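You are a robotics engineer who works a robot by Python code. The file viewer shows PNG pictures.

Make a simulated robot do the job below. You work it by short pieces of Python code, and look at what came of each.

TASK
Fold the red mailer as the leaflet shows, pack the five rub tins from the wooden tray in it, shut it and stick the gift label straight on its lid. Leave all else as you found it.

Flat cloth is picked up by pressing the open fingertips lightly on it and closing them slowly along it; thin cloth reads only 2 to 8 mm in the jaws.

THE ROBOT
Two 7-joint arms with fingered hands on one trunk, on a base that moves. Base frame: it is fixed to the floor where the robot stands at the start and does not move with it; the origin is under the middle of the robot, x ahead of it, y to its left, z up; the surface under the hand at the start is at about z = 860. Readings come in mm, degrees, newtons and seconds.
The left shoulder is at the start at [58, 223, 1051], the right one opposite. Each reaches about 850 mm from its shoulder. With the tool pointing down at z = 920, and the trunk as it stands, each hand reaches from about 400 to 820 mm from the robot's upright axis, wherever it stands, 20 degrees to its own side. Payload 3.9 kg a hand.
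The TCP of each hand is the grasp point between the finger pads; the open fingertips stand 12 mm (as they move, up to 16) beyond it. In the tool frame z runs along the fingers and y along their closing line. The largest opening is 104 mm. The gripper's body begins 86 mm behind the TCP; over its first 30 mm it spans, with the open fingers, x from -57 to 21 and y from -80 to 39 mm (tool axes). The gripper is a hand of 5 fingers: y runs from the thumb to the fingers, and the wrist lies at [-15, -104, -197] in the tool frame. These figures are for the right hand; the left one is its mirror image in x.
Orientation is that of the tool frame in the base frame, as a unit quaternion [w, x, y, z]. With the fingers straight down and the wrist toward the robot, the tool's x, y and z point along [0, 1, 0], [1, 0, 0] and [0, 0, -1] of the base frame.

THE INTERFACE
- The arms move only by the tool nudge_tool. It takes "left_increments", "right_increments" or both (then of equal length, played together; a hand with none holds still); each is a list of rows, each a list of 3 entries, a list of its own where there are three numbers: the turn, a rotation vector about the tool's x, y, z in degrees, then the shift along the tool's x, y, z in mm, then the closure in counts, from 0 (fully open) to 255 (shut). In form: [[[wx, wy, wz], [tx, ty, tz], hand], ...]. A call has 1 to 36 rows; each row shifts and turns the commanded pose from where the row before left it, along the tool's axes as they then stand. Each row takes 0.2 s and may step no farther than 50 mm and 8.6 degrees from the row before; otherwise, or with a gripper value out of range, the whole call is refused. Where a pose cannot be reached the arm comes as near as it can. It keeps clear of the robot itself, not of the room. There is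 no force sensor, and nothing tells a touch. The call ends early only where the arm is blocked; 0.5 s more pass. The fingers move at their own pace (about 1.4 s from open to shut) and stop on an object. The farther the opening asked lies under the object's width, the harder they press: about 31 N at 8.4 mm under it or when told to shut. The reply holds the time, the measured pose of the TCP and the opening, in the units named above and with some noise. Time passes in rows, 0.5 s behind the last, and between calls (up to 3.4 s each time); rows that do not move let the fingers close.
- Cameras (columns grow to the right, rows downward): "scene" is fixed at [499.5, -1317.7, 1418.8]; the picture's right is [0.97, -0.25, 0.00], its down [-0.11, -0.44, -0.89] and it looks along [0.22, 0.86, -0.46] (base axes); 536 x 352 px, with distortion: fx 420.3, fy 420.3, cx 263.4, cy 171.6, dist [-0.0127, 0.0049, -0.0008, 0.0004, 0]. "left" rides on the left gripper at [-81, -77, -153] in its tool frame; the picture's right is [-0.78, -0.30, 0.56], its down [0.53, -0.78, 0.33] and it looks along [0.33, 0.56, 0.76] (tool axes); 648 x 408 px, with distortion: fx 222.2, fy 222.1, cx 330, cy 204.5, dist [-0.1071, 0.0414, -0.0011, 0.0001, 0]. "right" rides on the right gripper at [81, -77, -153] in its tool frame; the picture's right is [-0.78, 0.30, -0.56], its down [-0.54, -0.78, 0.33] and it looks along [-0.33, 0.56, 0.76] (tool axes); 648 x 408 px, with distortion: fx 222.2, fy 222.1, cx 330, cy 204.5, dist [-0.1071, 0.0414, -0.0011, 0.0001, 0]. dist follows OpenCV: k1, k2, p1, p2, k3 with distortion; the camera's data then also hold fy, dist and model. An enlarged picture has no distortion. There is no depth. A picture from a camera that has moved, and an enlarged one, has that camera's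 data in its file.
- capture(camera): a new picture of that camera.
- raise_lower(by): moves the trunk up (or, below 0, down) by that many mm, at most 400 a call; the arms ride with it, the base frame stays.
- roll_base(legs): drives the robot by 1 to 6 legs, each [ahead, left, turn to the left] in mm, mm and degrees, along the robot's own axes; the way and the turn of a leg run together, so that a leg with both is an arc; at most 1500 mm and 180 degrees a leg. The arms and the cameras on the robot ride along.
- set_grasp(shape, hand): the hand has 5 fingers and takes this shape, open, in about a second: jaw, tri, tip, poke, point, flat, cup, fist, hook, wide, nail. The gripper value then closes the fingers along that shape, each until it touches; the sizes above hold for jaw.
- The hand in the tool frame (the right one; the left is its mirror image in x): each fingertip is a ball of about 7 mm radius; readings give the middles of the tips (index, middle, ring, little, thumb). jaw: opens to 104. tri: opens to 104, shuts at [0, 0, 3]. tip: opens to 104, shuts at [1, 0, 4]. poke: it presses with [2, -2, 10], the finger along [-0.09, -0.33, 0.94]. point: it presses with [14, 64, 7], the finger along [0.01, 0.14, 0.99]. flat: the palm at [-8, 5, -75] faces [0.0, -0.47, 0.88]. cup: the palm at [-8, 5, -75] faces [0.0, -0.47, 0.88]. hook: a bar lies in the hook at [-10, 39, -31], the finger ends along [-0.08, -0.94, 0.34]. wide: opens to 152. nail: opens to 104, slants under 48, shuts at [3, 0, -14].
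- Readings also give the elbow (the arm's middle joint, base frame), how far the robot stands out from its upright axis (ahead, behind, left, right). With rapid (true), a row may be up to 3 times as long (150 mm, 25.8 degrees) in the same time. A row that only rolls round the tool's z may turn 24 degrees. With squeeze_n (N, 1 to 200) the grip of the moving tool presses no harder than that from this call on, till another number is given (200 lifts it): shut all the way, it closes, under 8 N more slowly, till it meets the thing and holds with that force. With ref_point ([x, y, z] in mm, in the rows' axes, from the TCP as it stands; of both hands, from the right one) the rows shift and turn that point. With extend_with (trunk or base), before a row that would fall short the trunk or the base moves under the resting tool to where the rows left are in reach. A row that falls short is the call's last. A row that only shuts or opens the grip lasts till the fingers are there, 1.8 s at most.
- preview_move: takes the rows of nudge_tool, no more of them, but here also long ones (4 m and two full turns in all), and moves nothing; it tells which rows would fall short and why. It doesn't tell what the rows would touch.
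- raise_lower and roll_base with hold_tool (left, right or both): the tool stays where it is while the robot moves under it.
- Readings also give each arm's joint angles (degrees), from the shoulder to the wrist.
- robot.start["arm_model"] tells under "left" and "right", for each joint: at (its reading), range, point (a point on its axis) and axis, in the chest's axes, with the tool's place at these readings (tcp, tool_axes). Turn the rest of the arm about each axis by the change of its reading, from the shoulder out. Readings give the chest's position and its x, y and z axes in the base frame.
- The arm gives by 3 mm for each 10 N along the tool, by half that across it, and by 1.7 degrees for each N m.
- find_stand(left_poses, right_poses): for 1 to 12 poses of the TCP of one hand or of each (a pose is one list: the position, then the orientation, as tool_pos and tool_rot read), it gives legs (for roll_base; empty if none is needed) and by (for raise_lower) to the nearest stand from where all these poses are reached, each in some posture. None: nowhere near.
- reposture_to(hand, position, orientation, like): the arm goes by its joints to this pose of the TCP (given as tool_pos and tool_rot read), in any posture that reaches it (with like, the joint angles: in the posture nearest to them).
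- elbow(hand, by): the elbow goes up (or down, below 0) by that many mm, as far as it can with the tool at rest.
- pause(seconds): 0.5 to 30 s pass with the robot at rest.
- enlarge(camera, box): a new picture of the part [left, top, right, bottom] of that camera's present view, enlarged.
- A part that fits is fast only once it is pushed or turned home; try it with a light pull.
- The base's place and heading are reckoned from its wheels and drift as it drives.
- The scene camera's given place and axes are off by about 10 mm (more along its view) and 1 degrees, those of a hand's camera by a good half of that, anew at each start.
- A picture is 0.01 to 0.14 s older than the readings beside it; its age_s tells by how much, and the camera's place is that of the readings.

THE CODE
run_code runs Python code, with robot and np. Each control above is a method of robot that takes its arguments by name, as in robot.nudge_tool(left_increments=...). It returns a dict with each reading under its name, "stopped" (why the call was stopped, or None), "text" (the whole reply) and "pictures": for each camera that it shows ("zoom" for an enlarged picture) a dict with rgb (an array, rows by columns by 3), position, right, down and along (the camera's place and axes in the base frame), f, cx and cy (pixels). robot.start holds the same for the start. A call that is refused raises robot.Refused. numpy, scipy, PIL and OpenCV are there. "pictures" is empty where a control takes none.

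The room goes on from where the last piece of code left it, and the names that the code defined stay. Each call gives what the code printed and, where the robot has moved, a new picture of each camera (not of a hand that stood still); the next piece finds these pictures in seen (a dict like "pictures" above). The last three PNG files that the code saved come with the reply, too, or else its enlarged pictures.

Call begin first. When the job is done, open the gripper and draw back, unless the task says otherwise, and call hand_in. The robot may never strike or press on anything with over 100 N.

Request:
begin()

```text
The code runs in /workdir/runs/start0.
time_s: 0.0
left_tool_pos: [508.9, 317.1, 1070.4]
left_tool_rot: [0.0, 0.707, 0.707, -0.001]
left_gripper_width: 103.6
left_shape: jaw
left_fingertips: [[-6.1, 58.8, 2.9], [11.3, 58.9, 4.0], [28.1, 60.4, 0.1], [43.1, 56.9, -19.7], [0.0, -58.9, 2.5]]
left_joint angles: [88.5, 48.9, -28.5, 103.7, 63.7, -115.2, 32.3]
left_elbow: [277.8, 466.2, 1026.5]
right_tool_pos: [423.1, -105.8, 1127.5]
right_tool_rot: [0.0, 0.707, 0.707, -0.001]
right_gripper_width: 103.6
right_shape: jaw
right_fingertips: [[6.4, 57.5, 3.1], [-11.1, 58.8, 4.7], [-28.4, 59.0, -0.7], [-43.1, 57.2, -19.3], [-0.1, -59.0, 2.0]]
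right_joint angles: [131.9, 35.6, -72.3, 110.8, 91.7, -105.3, 74.8]
right_elbow: [289.1, -398.3, 1203.5]
trunk travel left (down, up): [-175.0, 216.0]
robot x, y, heading: [0.3, 3.4, -0.1]
stands out: [584.0, 424.0, 544.0, 468.0]
chest position: [20.6, 0.7, 1055.7]
chest axes: [[0.9857, -0.0001, -0.1683], [0.0, 1.0, -0.0008], [0.1683, 0.0008, 0.9857]]
at 0 s; pictures: scene, right, left
```

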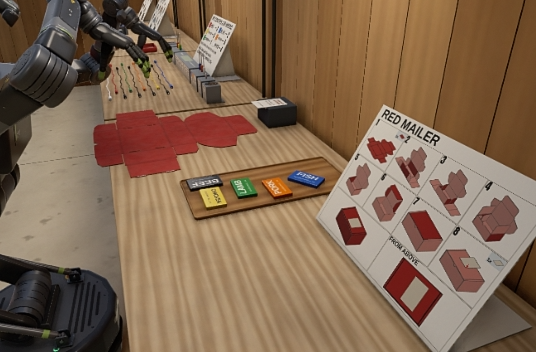

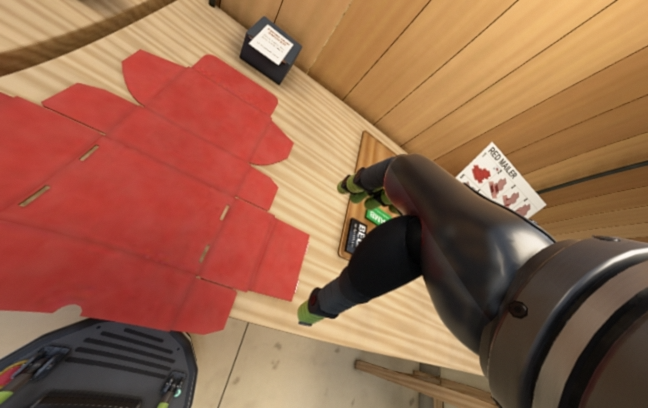

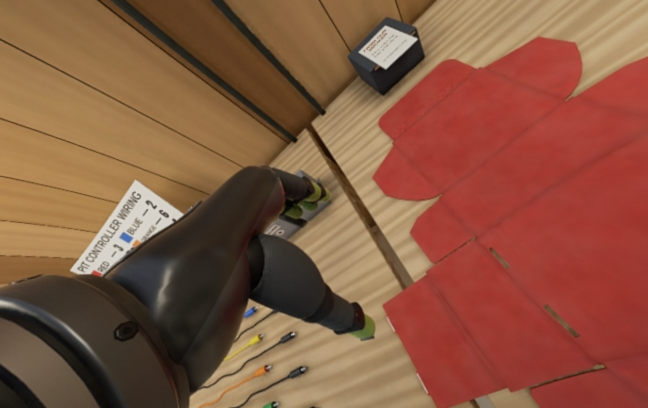

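```python
from PIL import Image
import cv2, time
print(robot.start.keys())
print(robot.start['arm_model'])
def save(p,name,scale=1):
    im=Image.fromarray(p['rgb'] if isinstance(p,dict) else p)
    if scale!=1: im=im.resize((int(im.width*scale),int(im.height*scale)),Image.LANCZOS)
    im.save(name)
r=robot.enlarge(camera='scene',box=[310,95,536,352])
print(r['text'])
print({k:v for k,v in r['pictures']['zoom'].items() if k!='rgb'}, r['pictures']['zoom']['rgb'].shape)
save(r['pictures']['zoom'],'a.png')
r=robot.enlarge(camera='scene',box=[335,120,445,230])
save(r['pictures']['zoom'],'b.png')
r=robot.enlarge(camera='scene',box=[420,150,530,260])
save(r['pictures']['zoom'],'c.png')
```

```text
dict_keys(['stopped', 'text', 'time_s', 'left_tool_pos', 'left_tool_rot', 'left_gripper_width', 'left_shape', 'left_fingertips', 'left_joint angles', 'left_elbow', 'right_tool_pos', 'right_tool_rot', 'right_gripper_width', 'right_shape', 'right_fingertips', 'right_joint angles', 'right_elbow', 'trunk travel left (down, up)', 'robot x, y, heading', 'stands out', 'chest position', 'chest axes', 'pictures', 'arm_model'])
{'left': {'at': [88.53, 48.85, -28.49, 103.68, 63.74, -115.25, 32.29], 'range': [[-66.0, 170.0], [-23.0, 147.0], [-147.0, 147.0], [2.0, 144.0], [-164.0, 164.0], [-115.0, 115.0], [-172.0, 172.0]], 'point': [[38.0, 152.7, 0.5], [38.0, 222.2, 0.6], [102.6, 296.3, -0.9], [261.1, 462.7, 13.0], [296.3, 429.0, 98.9], [340.3, 329.6, 273.5], [380.3, 329.6, 235.8]], 'axis': [[0.0001, -1.0, -0.0008], [0.0239, -0.0007, 0.9997], [-0.6577, -0.7531, 0.0152], [0.6503, -0.5779, -0.4931], [-0.2138, 0.4836, -0.8488], [-0.3659, -0.8453, -0.3894], [-0.7281, -0.0007, 0.6855]], 'slides': [False, False, False, False, False, False, False], 'tcp': [476.5, 314.7, 96.7], 'tool_axes': [[-0.0003, 1.0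, 0.0006], [0.9856, 0.0002, 0.1689], [0.1689, 0.0007, -0.9856]]}, 'right': {'at': [131.9, 35.56, -72.34, 110.76, 91.67, -105.29, 74.84], 'range': [[-66.0, 170.0], [-23.0, 147.0], [-147.0, 147.0], [2.0, 144.0], [-164.0, 164.0], [-115.0, 115.0], [-172.0, 172.0]], 'point': [[38.0, -154.3, 0.3], [38.0, -223.9, 0.2], [97.5, -281.0, 53.7], [240.3, -399.0, 190.4], [251.2, -314.3, 240.1], [247.3, -122.9, 315.2], [287.3, -122.9, 277.5]], 'axis': [[0.0001, -1.0, -0.0008], [0.6692, 0.0006, -0.7431], [0.6046, -0.5818, 0.544], [-0.7687, -0.2473, 0.5899], [-0.0192, 0.9307, 0.3652], [0.6615, -0.2621, 0.7027], [0.7282, 0.0007, -0.6853]], 'slides': [False, False, False, False, False, False, False], 'tcp': [383.6, -107.7, 138.5], 'tool_axes': [[-0.0001, 1.0, 0.0008], [0.9856, 0.0, 0.1691], [0.1691, 0.0009, -0.9856]]}}
1.36 times; it has an f, cx and cy of its own
{'position': array([  499.5, -1317.7,  1418.8]), 'right': array([ 0.9686, -0.2487,  0.    ]), 'down': array([-0.1138, -0.4432, -0.8892]), 'along': array([ 0.2212,  0.8612, -0.4576]), 'f': 570.8, 'cx': 156.6, 'cy': 104.1, 'age_s': 0.039} (351, 536, 3)
at 0 s; pictures: a.png, b.png, c.png
```

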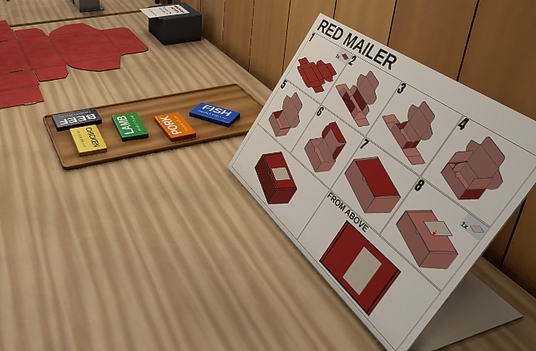

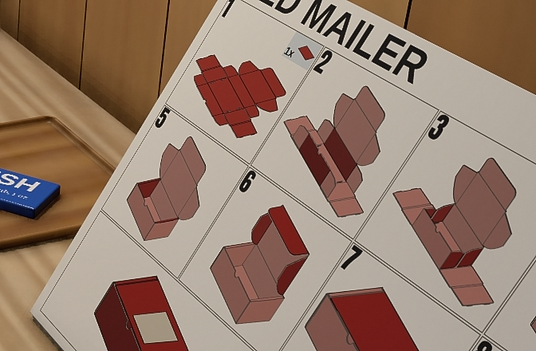

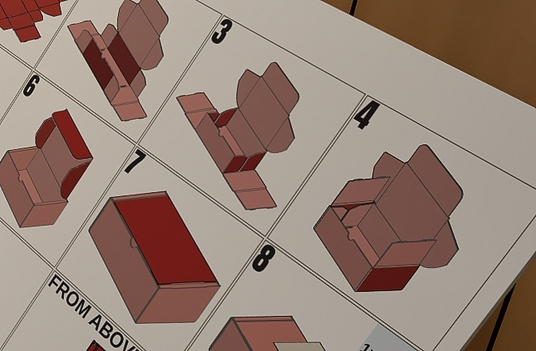

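```python
def zoom(cam,box):
    r=robot.enlarge(camera=cam,box=[int(b) for b in box])
    return r['pictures']['zoom']
def zc(cam,cx,cy,w):
    h=w*(352/536 if cam=='scene' else 408/648)
    return zoom(cam,[cx-w/2,cy-h/2,cx+w/2,cy+h/2])
cs=[(381,147),(411,164),(447,186),(495,212),(358,180),(387,202),(421,229),(463,268),(352,226),(413,290)]
ims=[zc('scene',x,y,w)['rgb'] for (x,y),w in zip(cs,[70,80,90,100,70,80,90,100,80,120])]
print([i.shape for i in ims])
def tile(ims,n):
    h=max(i.shape[0] for i in ims); w=max(i.shape[1] for i in ims)
    rows=(len(ims)+n-1)//n
    out=np.zeros((rows*h,n*w,3),np.uint8)
    for k,i in enumerate(ims):
        out[(k//n)*h:(k//n)*h+i.shape[0],(k%n)*w:(k%n)*w+i.shape[1]]=i
    return out
save(tile(ims[:4],2),'a.png',1.5)
save(tile(ims[4:8],2),'b.png',1.5)
save(tile(ims[8:],2),'c.png',1.5)
```

```text
Traceback (most recent call last):
  File "code2", line 9, in <module>
    ims=[zc('scene',x,y,w)['rgb'] for (x,y),w in zip(cs,[70,80,90,100,70,80,90,100,80,120])]
         ~~^^^^^^^^^^^^^^^
  File "code2", line 7, in zc
    return zoom(cam,[cx-w/2,cy-h/2,cx+w/2,cy+h/2])
  File "code2", line 3, in zoom
    r=robot.enlarge(camera=cam,box=[int(b) for b in box])
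Refused: 545 is not a number from 0 to 536
at 0 s; pictures: 005_zoom.png, 006_zoom.png, 007_zoom.png
```

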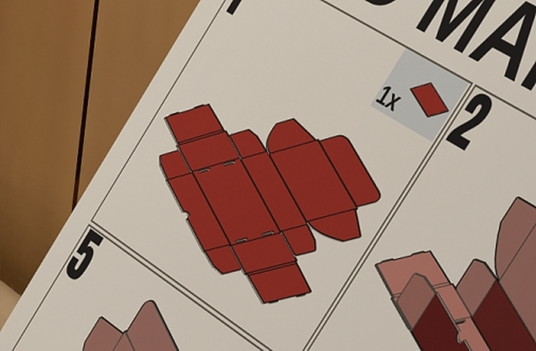

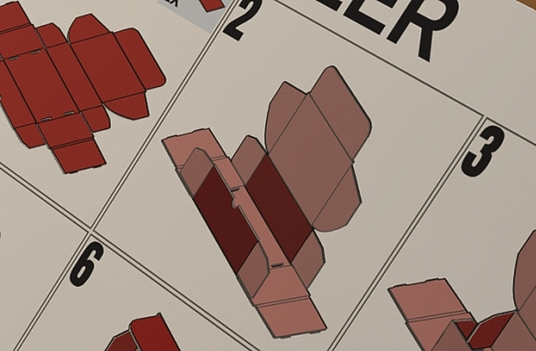

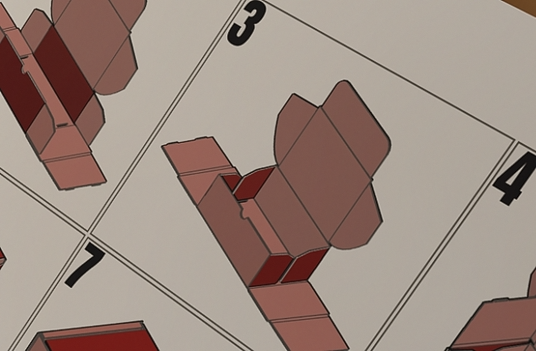

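```python
def zc(cam,cx,cy,w):
    W,H=(536,352) if cam=='scene' else (648,408)
    h=w*H/W
    x0=min(max(cx-w/2,0),W-w); y0=min(max(cy-h/2,0),H-h)
    return zoom(cam,[x0,y0,x0+w,y0+h])
ims=[zc('scene',x,y,w)['rgb'] for (x,y),w in zip(cs[3:],[100,70,80,90,100,80,120])]
def tile(ims,n):
    h=max(i.shape[0] for i in ims); w=max(i.shape[1] for i in ims)
    rows=(len(ims)+n-1)//n
    out=np.zeros((rows*h,n*w,3),np.uint8)
    for k,i in enumerate(ims):
        out[(k//n)*h:(k//n)*h+i.shape[0],(k%n)*w:(k%n)*w+i.shape[1]]=i
    return out
save(tile(ims[:4],2),'a.png',1.5)
save(tile(ims[4:],2),'b.png',1.5)
```

```text
at 0 s; pictures: a.png, b.png
```

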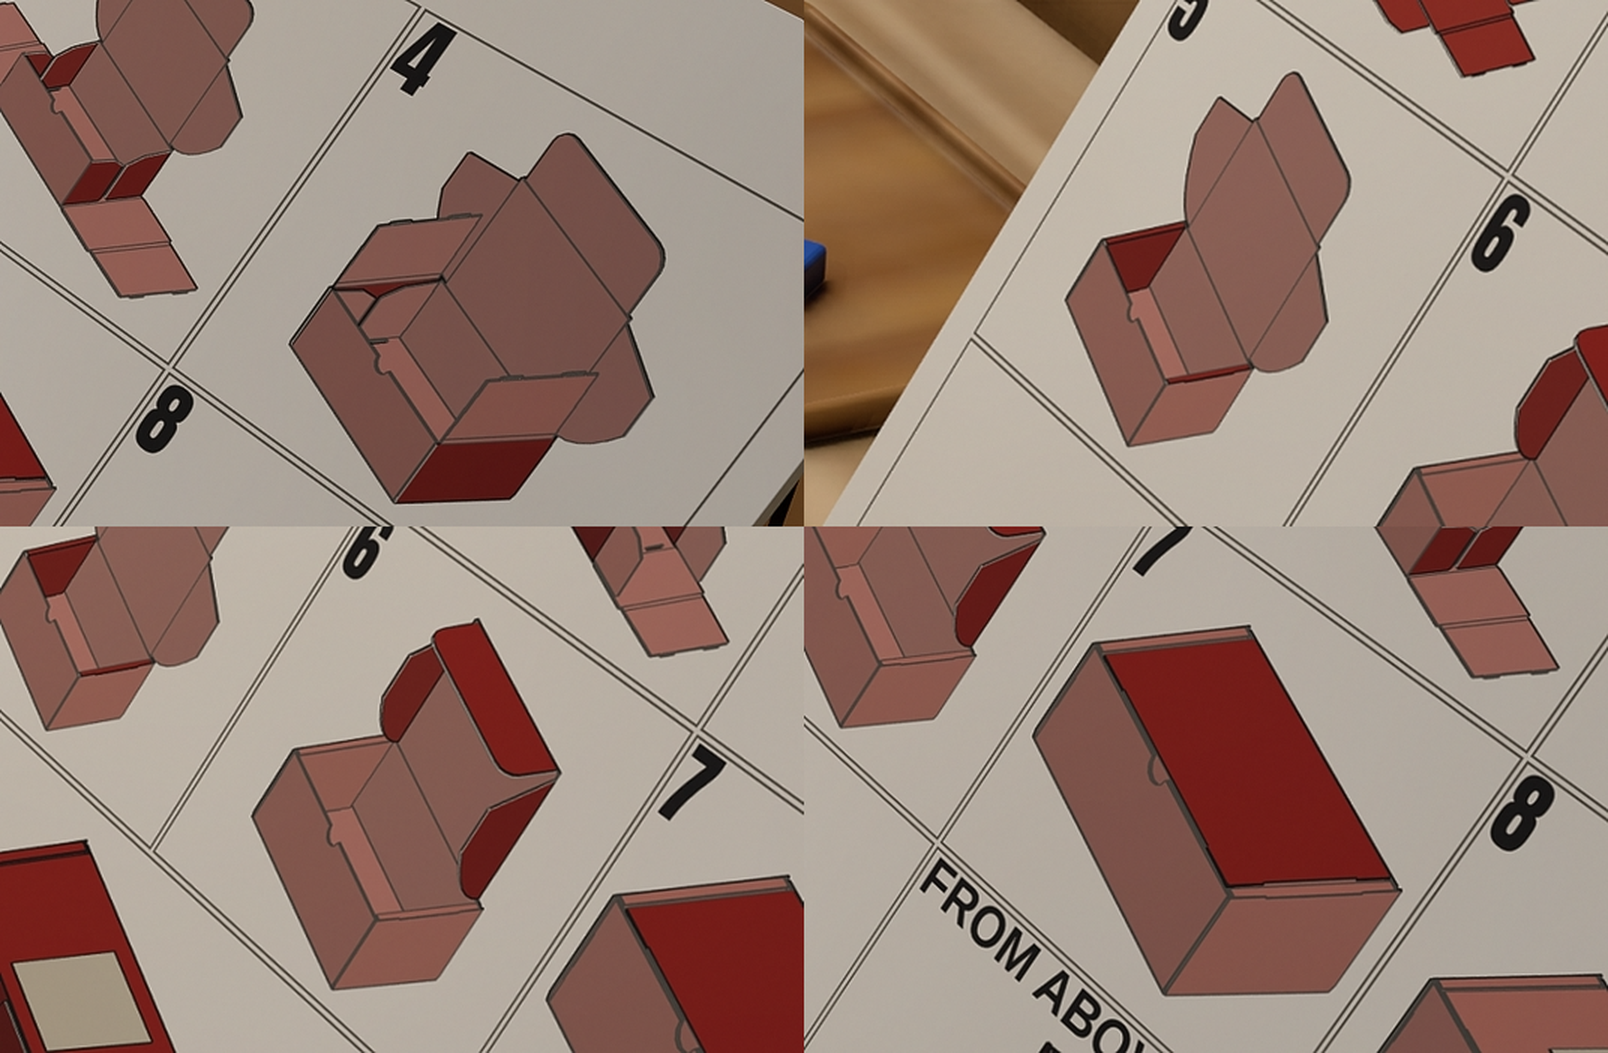

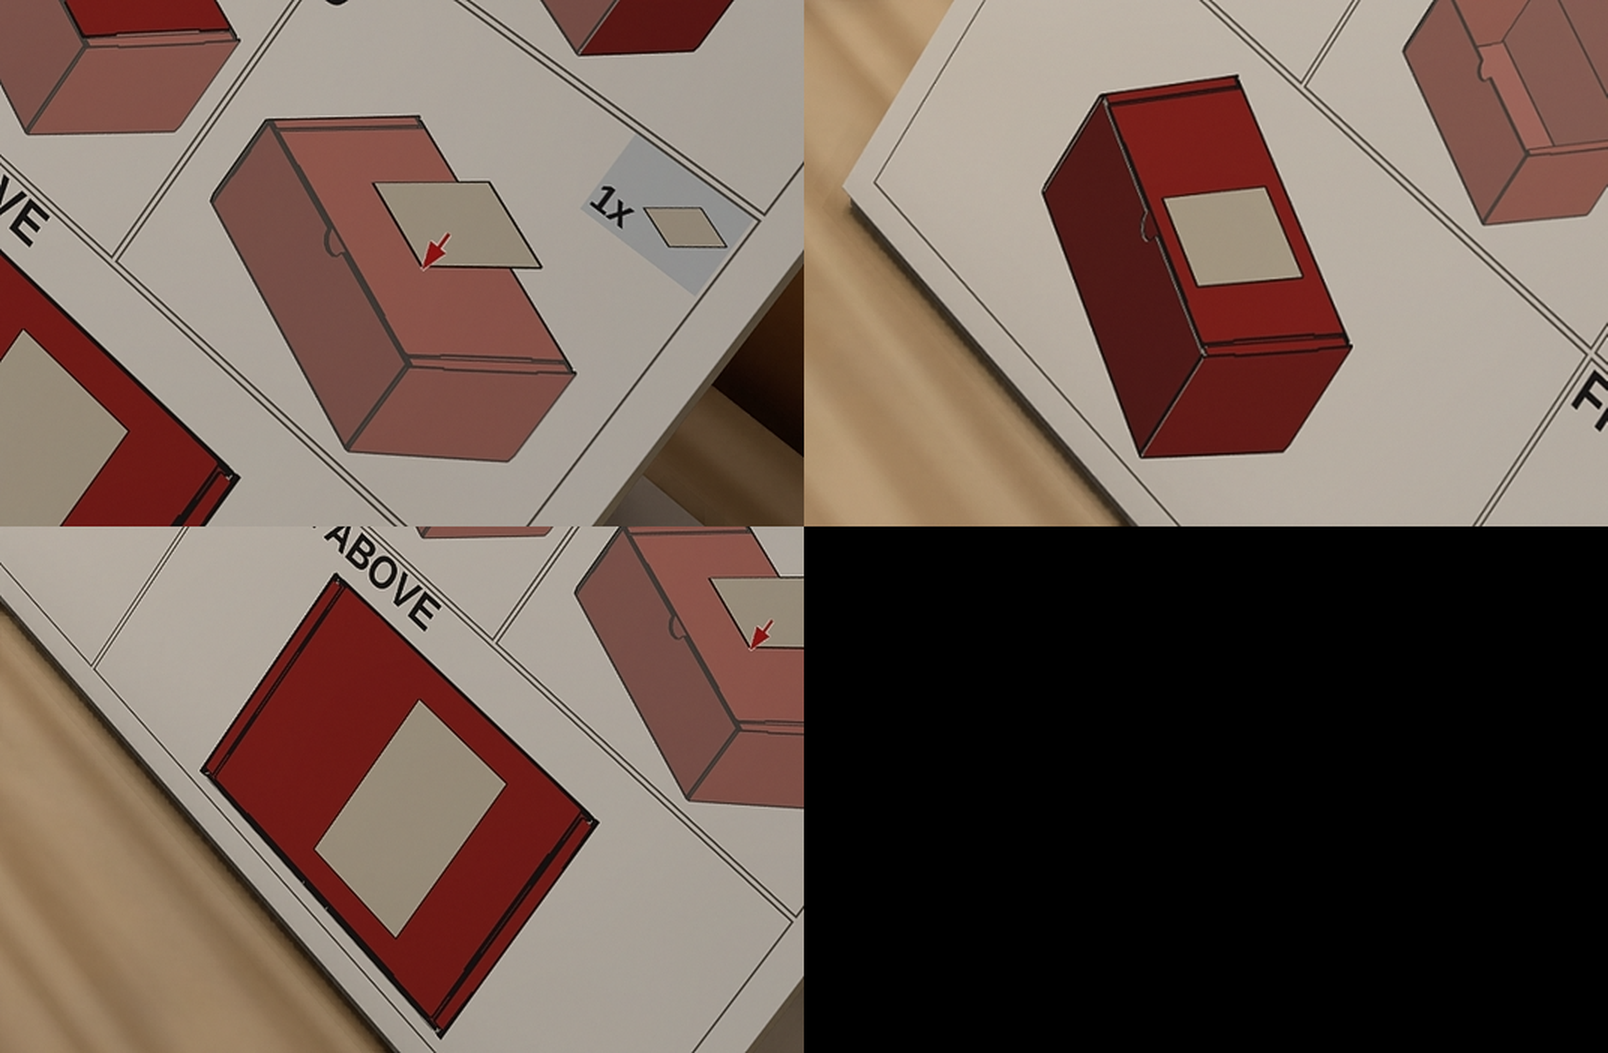

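```python
S=robot.start['pictures']
for k,v in S.items(): print(k,{a:b for a,b in v.items() if a!='rgb'})
from scipy.spatial.transform import Rotation as Rot
def proj(p,P):
    P=np.asarray(P,float)
    d=P-np.array(p['position'])
    x=d@np.array(p['right']); y=d@np.array(p['down']); z=d@np.array(p['along'])
    z=np.where(z<1e-3,1e-3,z)
    x=x/z;y=y/z
    if 'dist' in p and p['dist'] is not None:
        k1,k2,p1,p2,k3=p['dist']
        r2=x*x+y*y
        f=1+k1*r2+k2*r2*r2+k3*r2**3
        x,y=x*f+2*p1*x*y+p2*(r2+2*x*x), y*f+p1*(r2+2*y*y)+2*p2*x*y
    return np.stack([p['f']*x+p['cx'],p.get('fy',p['f'])*y+p['cy']],-1)
def ray(p,u,v):
    x=(u-p['cx'])/p['f']; y=(v-p['cy'])/p.get('fy',p['f'])
    if 'dist' in p and p['dist'] is not None:
        K=np.array([[p['f'],0,p['cx']],[0,p.get('fy',p['f']),p['cy']],[0,0,1.]])
        q=cv2.undistortPointsIter(np.array([[[u,v]]],float),K,np.array(p['dist'],float),None,None,(3,100,1e-9))[0,0]
        x,y=q
    d=x*np.array(p['right'])+y*np.array(p['down'])+np.array(p['along'])
    return np.array(p['position'],float),d/np.linalg.norm(d)
def hit(p,u,v,z=860):
    o,d=ray(p,u,v); return o+d*(z-o[2])/d[2]
def ortho(p,x0,x1,y0,y1,z=860,s=1.5,grid=50):
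    # image up = +x, left = +y
    xs=x1-np.arange(int((x1-x0)*s))/s; ys=y1-np.arange(int((y1-y0)*s))/s
    X,Y=np.meshgrid(xs,ys,indexing='ij')
    uv=proj(p,np.stack([X,Y,np.full_like(X,z)],-1)).astype(np.float32)
    im=cv2.remap(p['rgb'],uv[...,0],uv[...,1],cv2.INTER_CUBIC)
    if grid:
        for x in range(int(np.ceil(x0/grid)*grid),int(x1),grid):
            r=int(round((x1-x)*s)); 
            for y in range(int(np.ceil(y0/grid)*grid),int(y1),grid):
                c=int(round((y1-y)*s)); cv2.drawMarker(im,(c,r),(0,255,255),cv2.MARKER_CROSS,6,1)
            cv2.putText(im,str(x),(2,r+4),0,0.4,(0,0,255),1)
        for y in range(int(np.ceil(y0/grid)*grid),int(y1),grid):
            c=int(round((y1-y)*s)); cv2.putText(im,str(y),(c-12,12),0,0.4,(0,0,255),1)
    return im
save(ortho(S['right'],250,1000,-500,450),'a.png')
save(ortho(S['left'],250,1000,-500,450),'b.png')
z=zoom('scene',[80,80,340,250]); save(ortho(z,250,1000,-500,450),'c.png')
```

```text
scene {'position': array([  499.5, -1317.7,  1418.8]), 'right': array([ 0.9686, -0.2487,  0.    ]), 'down': array([-0.1138, -0.4432, -0.8892]), 'along': array([ 0.2212,  0.8612, -0.4576]), 'f': 420.3, 'cx': 263.4, 'cy': 171.6, 'fy': 420.3, 'dist': array([-0.0127,  0.0049, -0.0008,  0.0004,  0.    ]), 'model': 'radial', 'age_s': 0.039}
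right {'position': array([ 347.4,  -25. , 1279.1]), 'right': array([ 0.2967, -0.7746,  0.5584]), 'down': array([-0.7758, -0.5365, -0.3319]), 'along': array([ 0.5568, -0.3348, -0.7602]), 'f': 222.2, 'cx': 330.0, 'cy': 204.5, 'fy': 222.1, 'dist': array([-1.071e-01,  4.140e-02, -1.100e-03,  1.000e-04,  0.000e+00]), 'model': 'radial', 'age_s': 0.021}
left {'position': array([ 432.5,  236.4, 1221.2]), 'right': array([-0.2969, -0.7765, -0.5558]), 'down': array([-0.7772,  0.5347, -0.3318]), 'along': array([ 0.5547,  0.3335, -0.7623]), 'f': 222.2, 'cx': 330.0, 'cy': 204.5, 'fy': 222.1, 'dist': array([-1.071e-01,  4.140e-02, -1.100e-03,  1.000e-04,  0.000e+00]), 'model': 'radial', 'age_s': 0.021}
at 0 s; pictures: a.png, b.png, c.png
```

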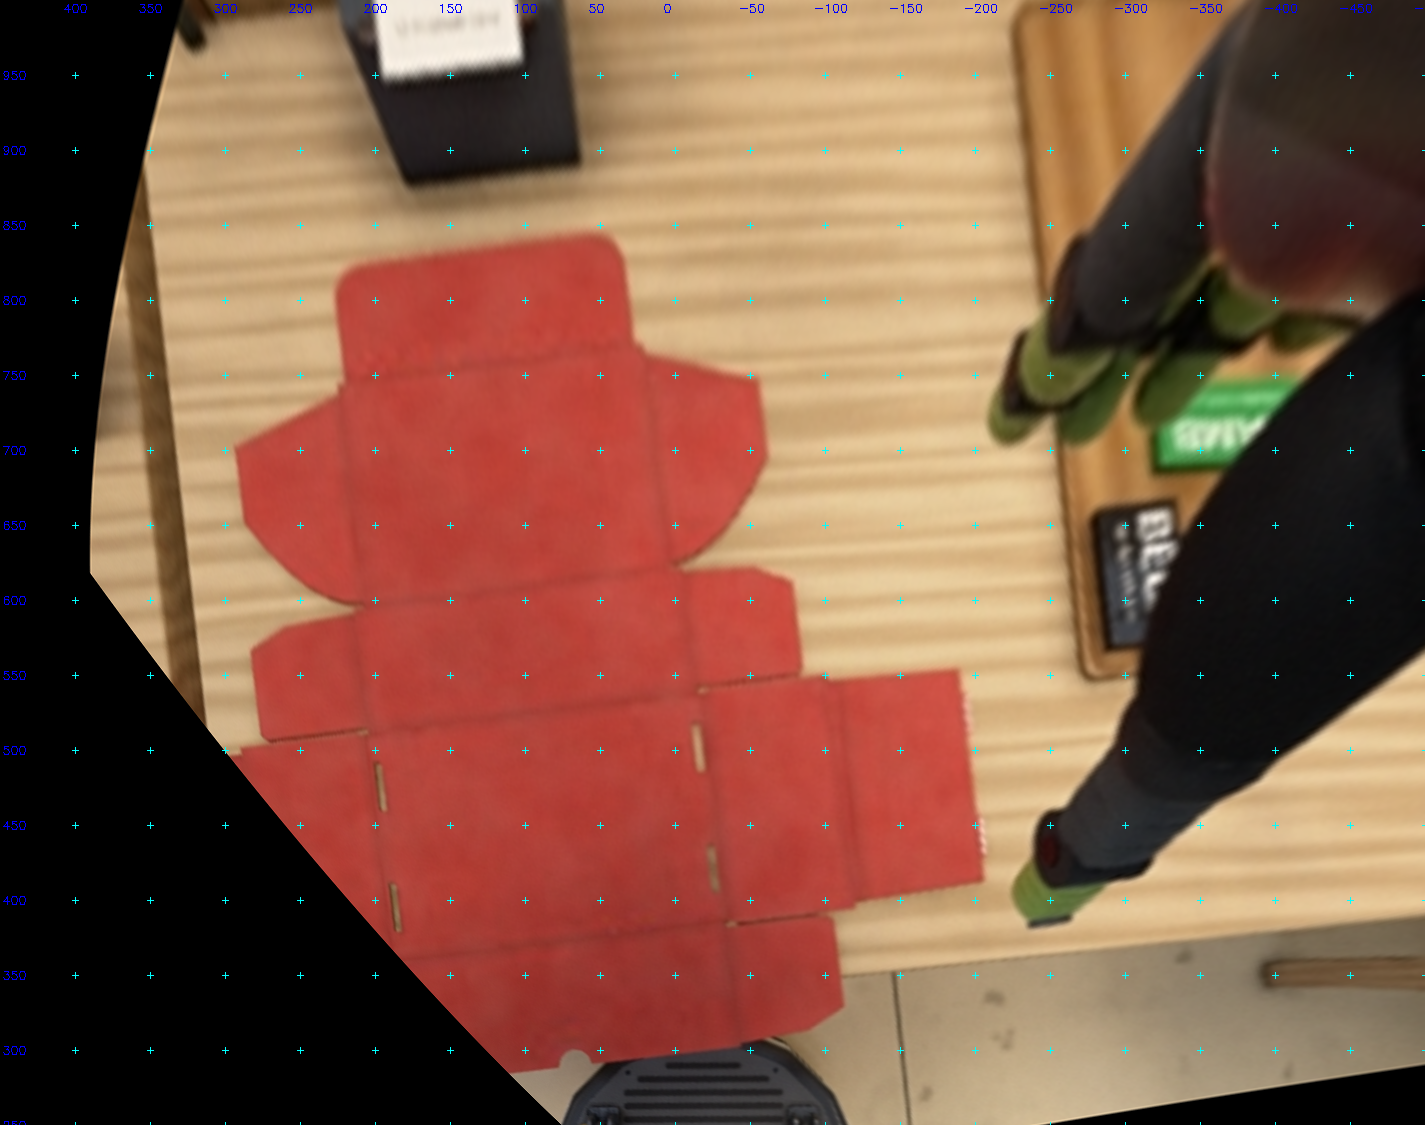

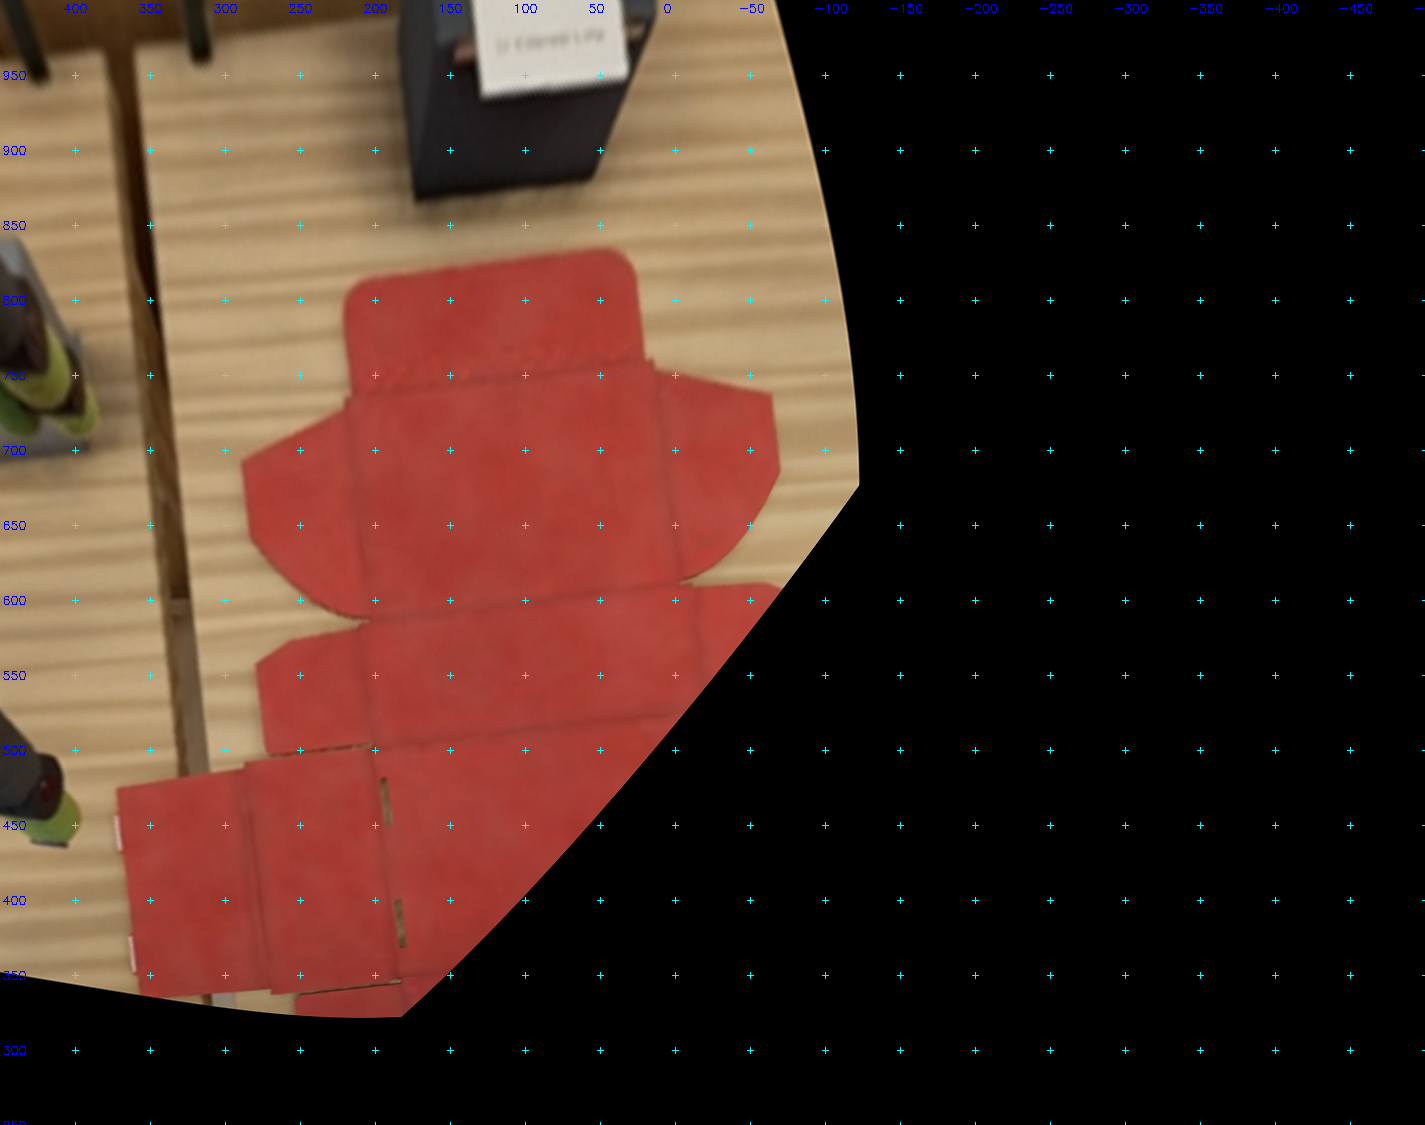

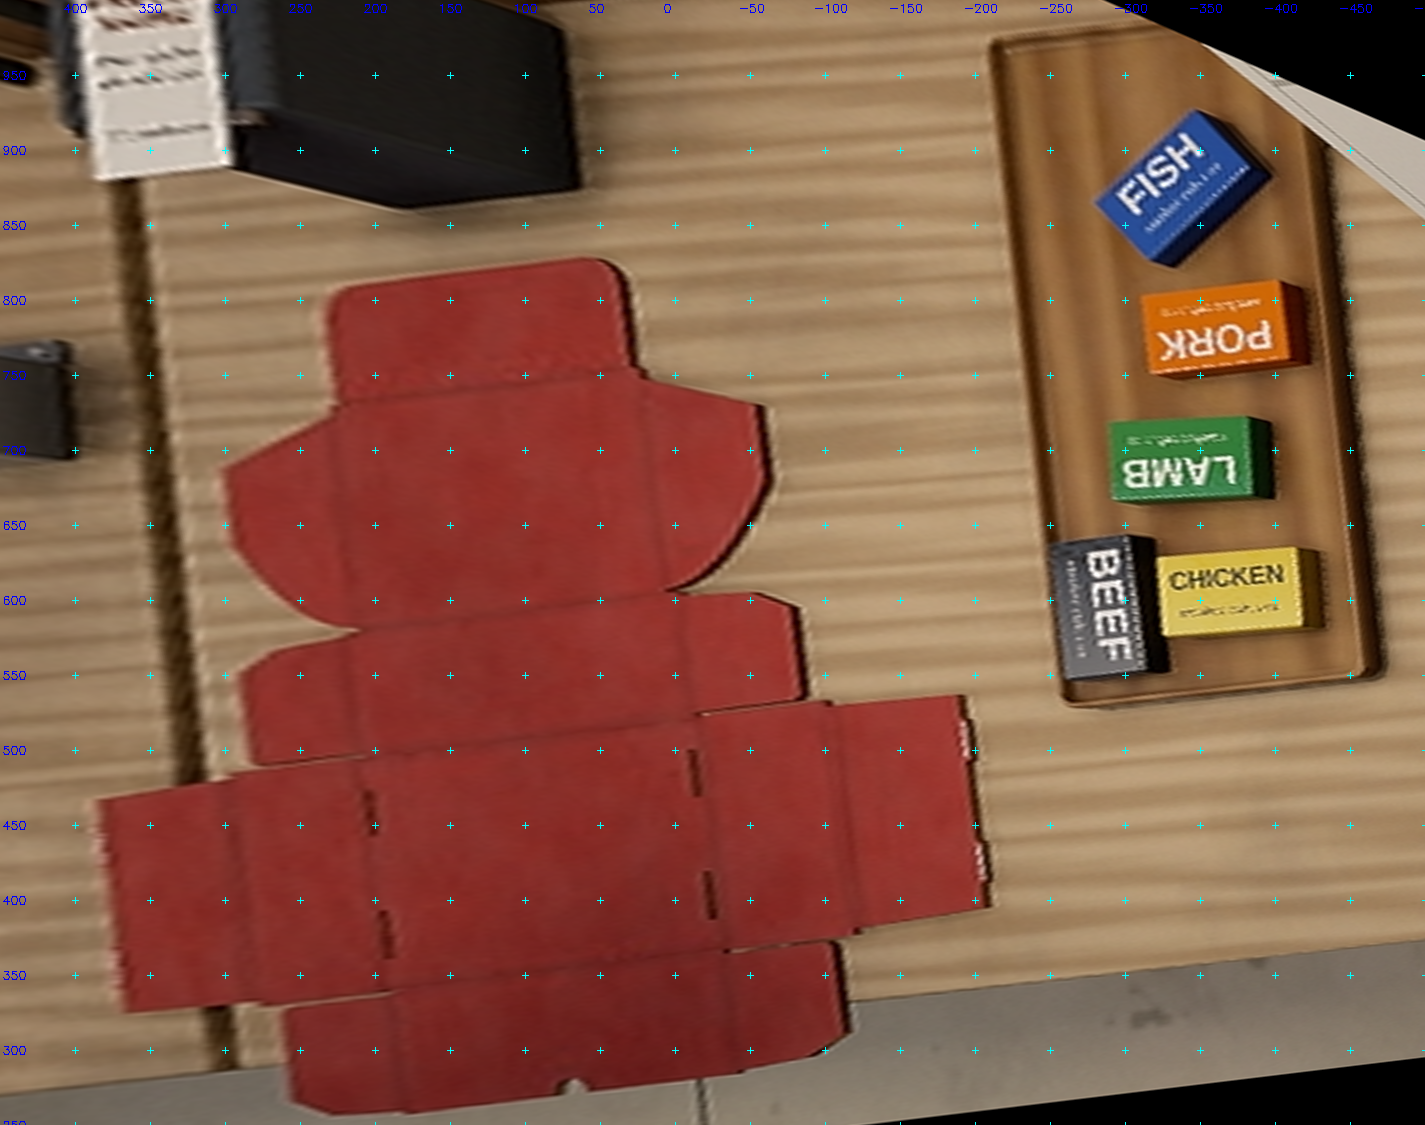

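```python
ims=[zc('scene',x,y,w)['rgb'] for x,y,w in [(155,165,80),(115,150,80),(225,135,80),(275,112,70),(145,60,90),(105,75,90)]]
save(tile(ims,2),'a.png',1.5)
ims=[zc('right',x,y,w)['rgb'] for x,y,w in [(285,265,110),(210,240,110),(272,48,110),(320,300,110),(365,195,110),(60,310,110)]]
save(tile(ims,2),'b.png',1.2)
ims=[zc('left',x,y,w)['rgb'] for x,y,w in [(410,350,110),(500,260,110),(385,55,110),(360,320,110)]]
save(tile(ims,2),'c.png',1.2)
```

```text
at 0 s; pictures: a.png, b.png, c.png
```

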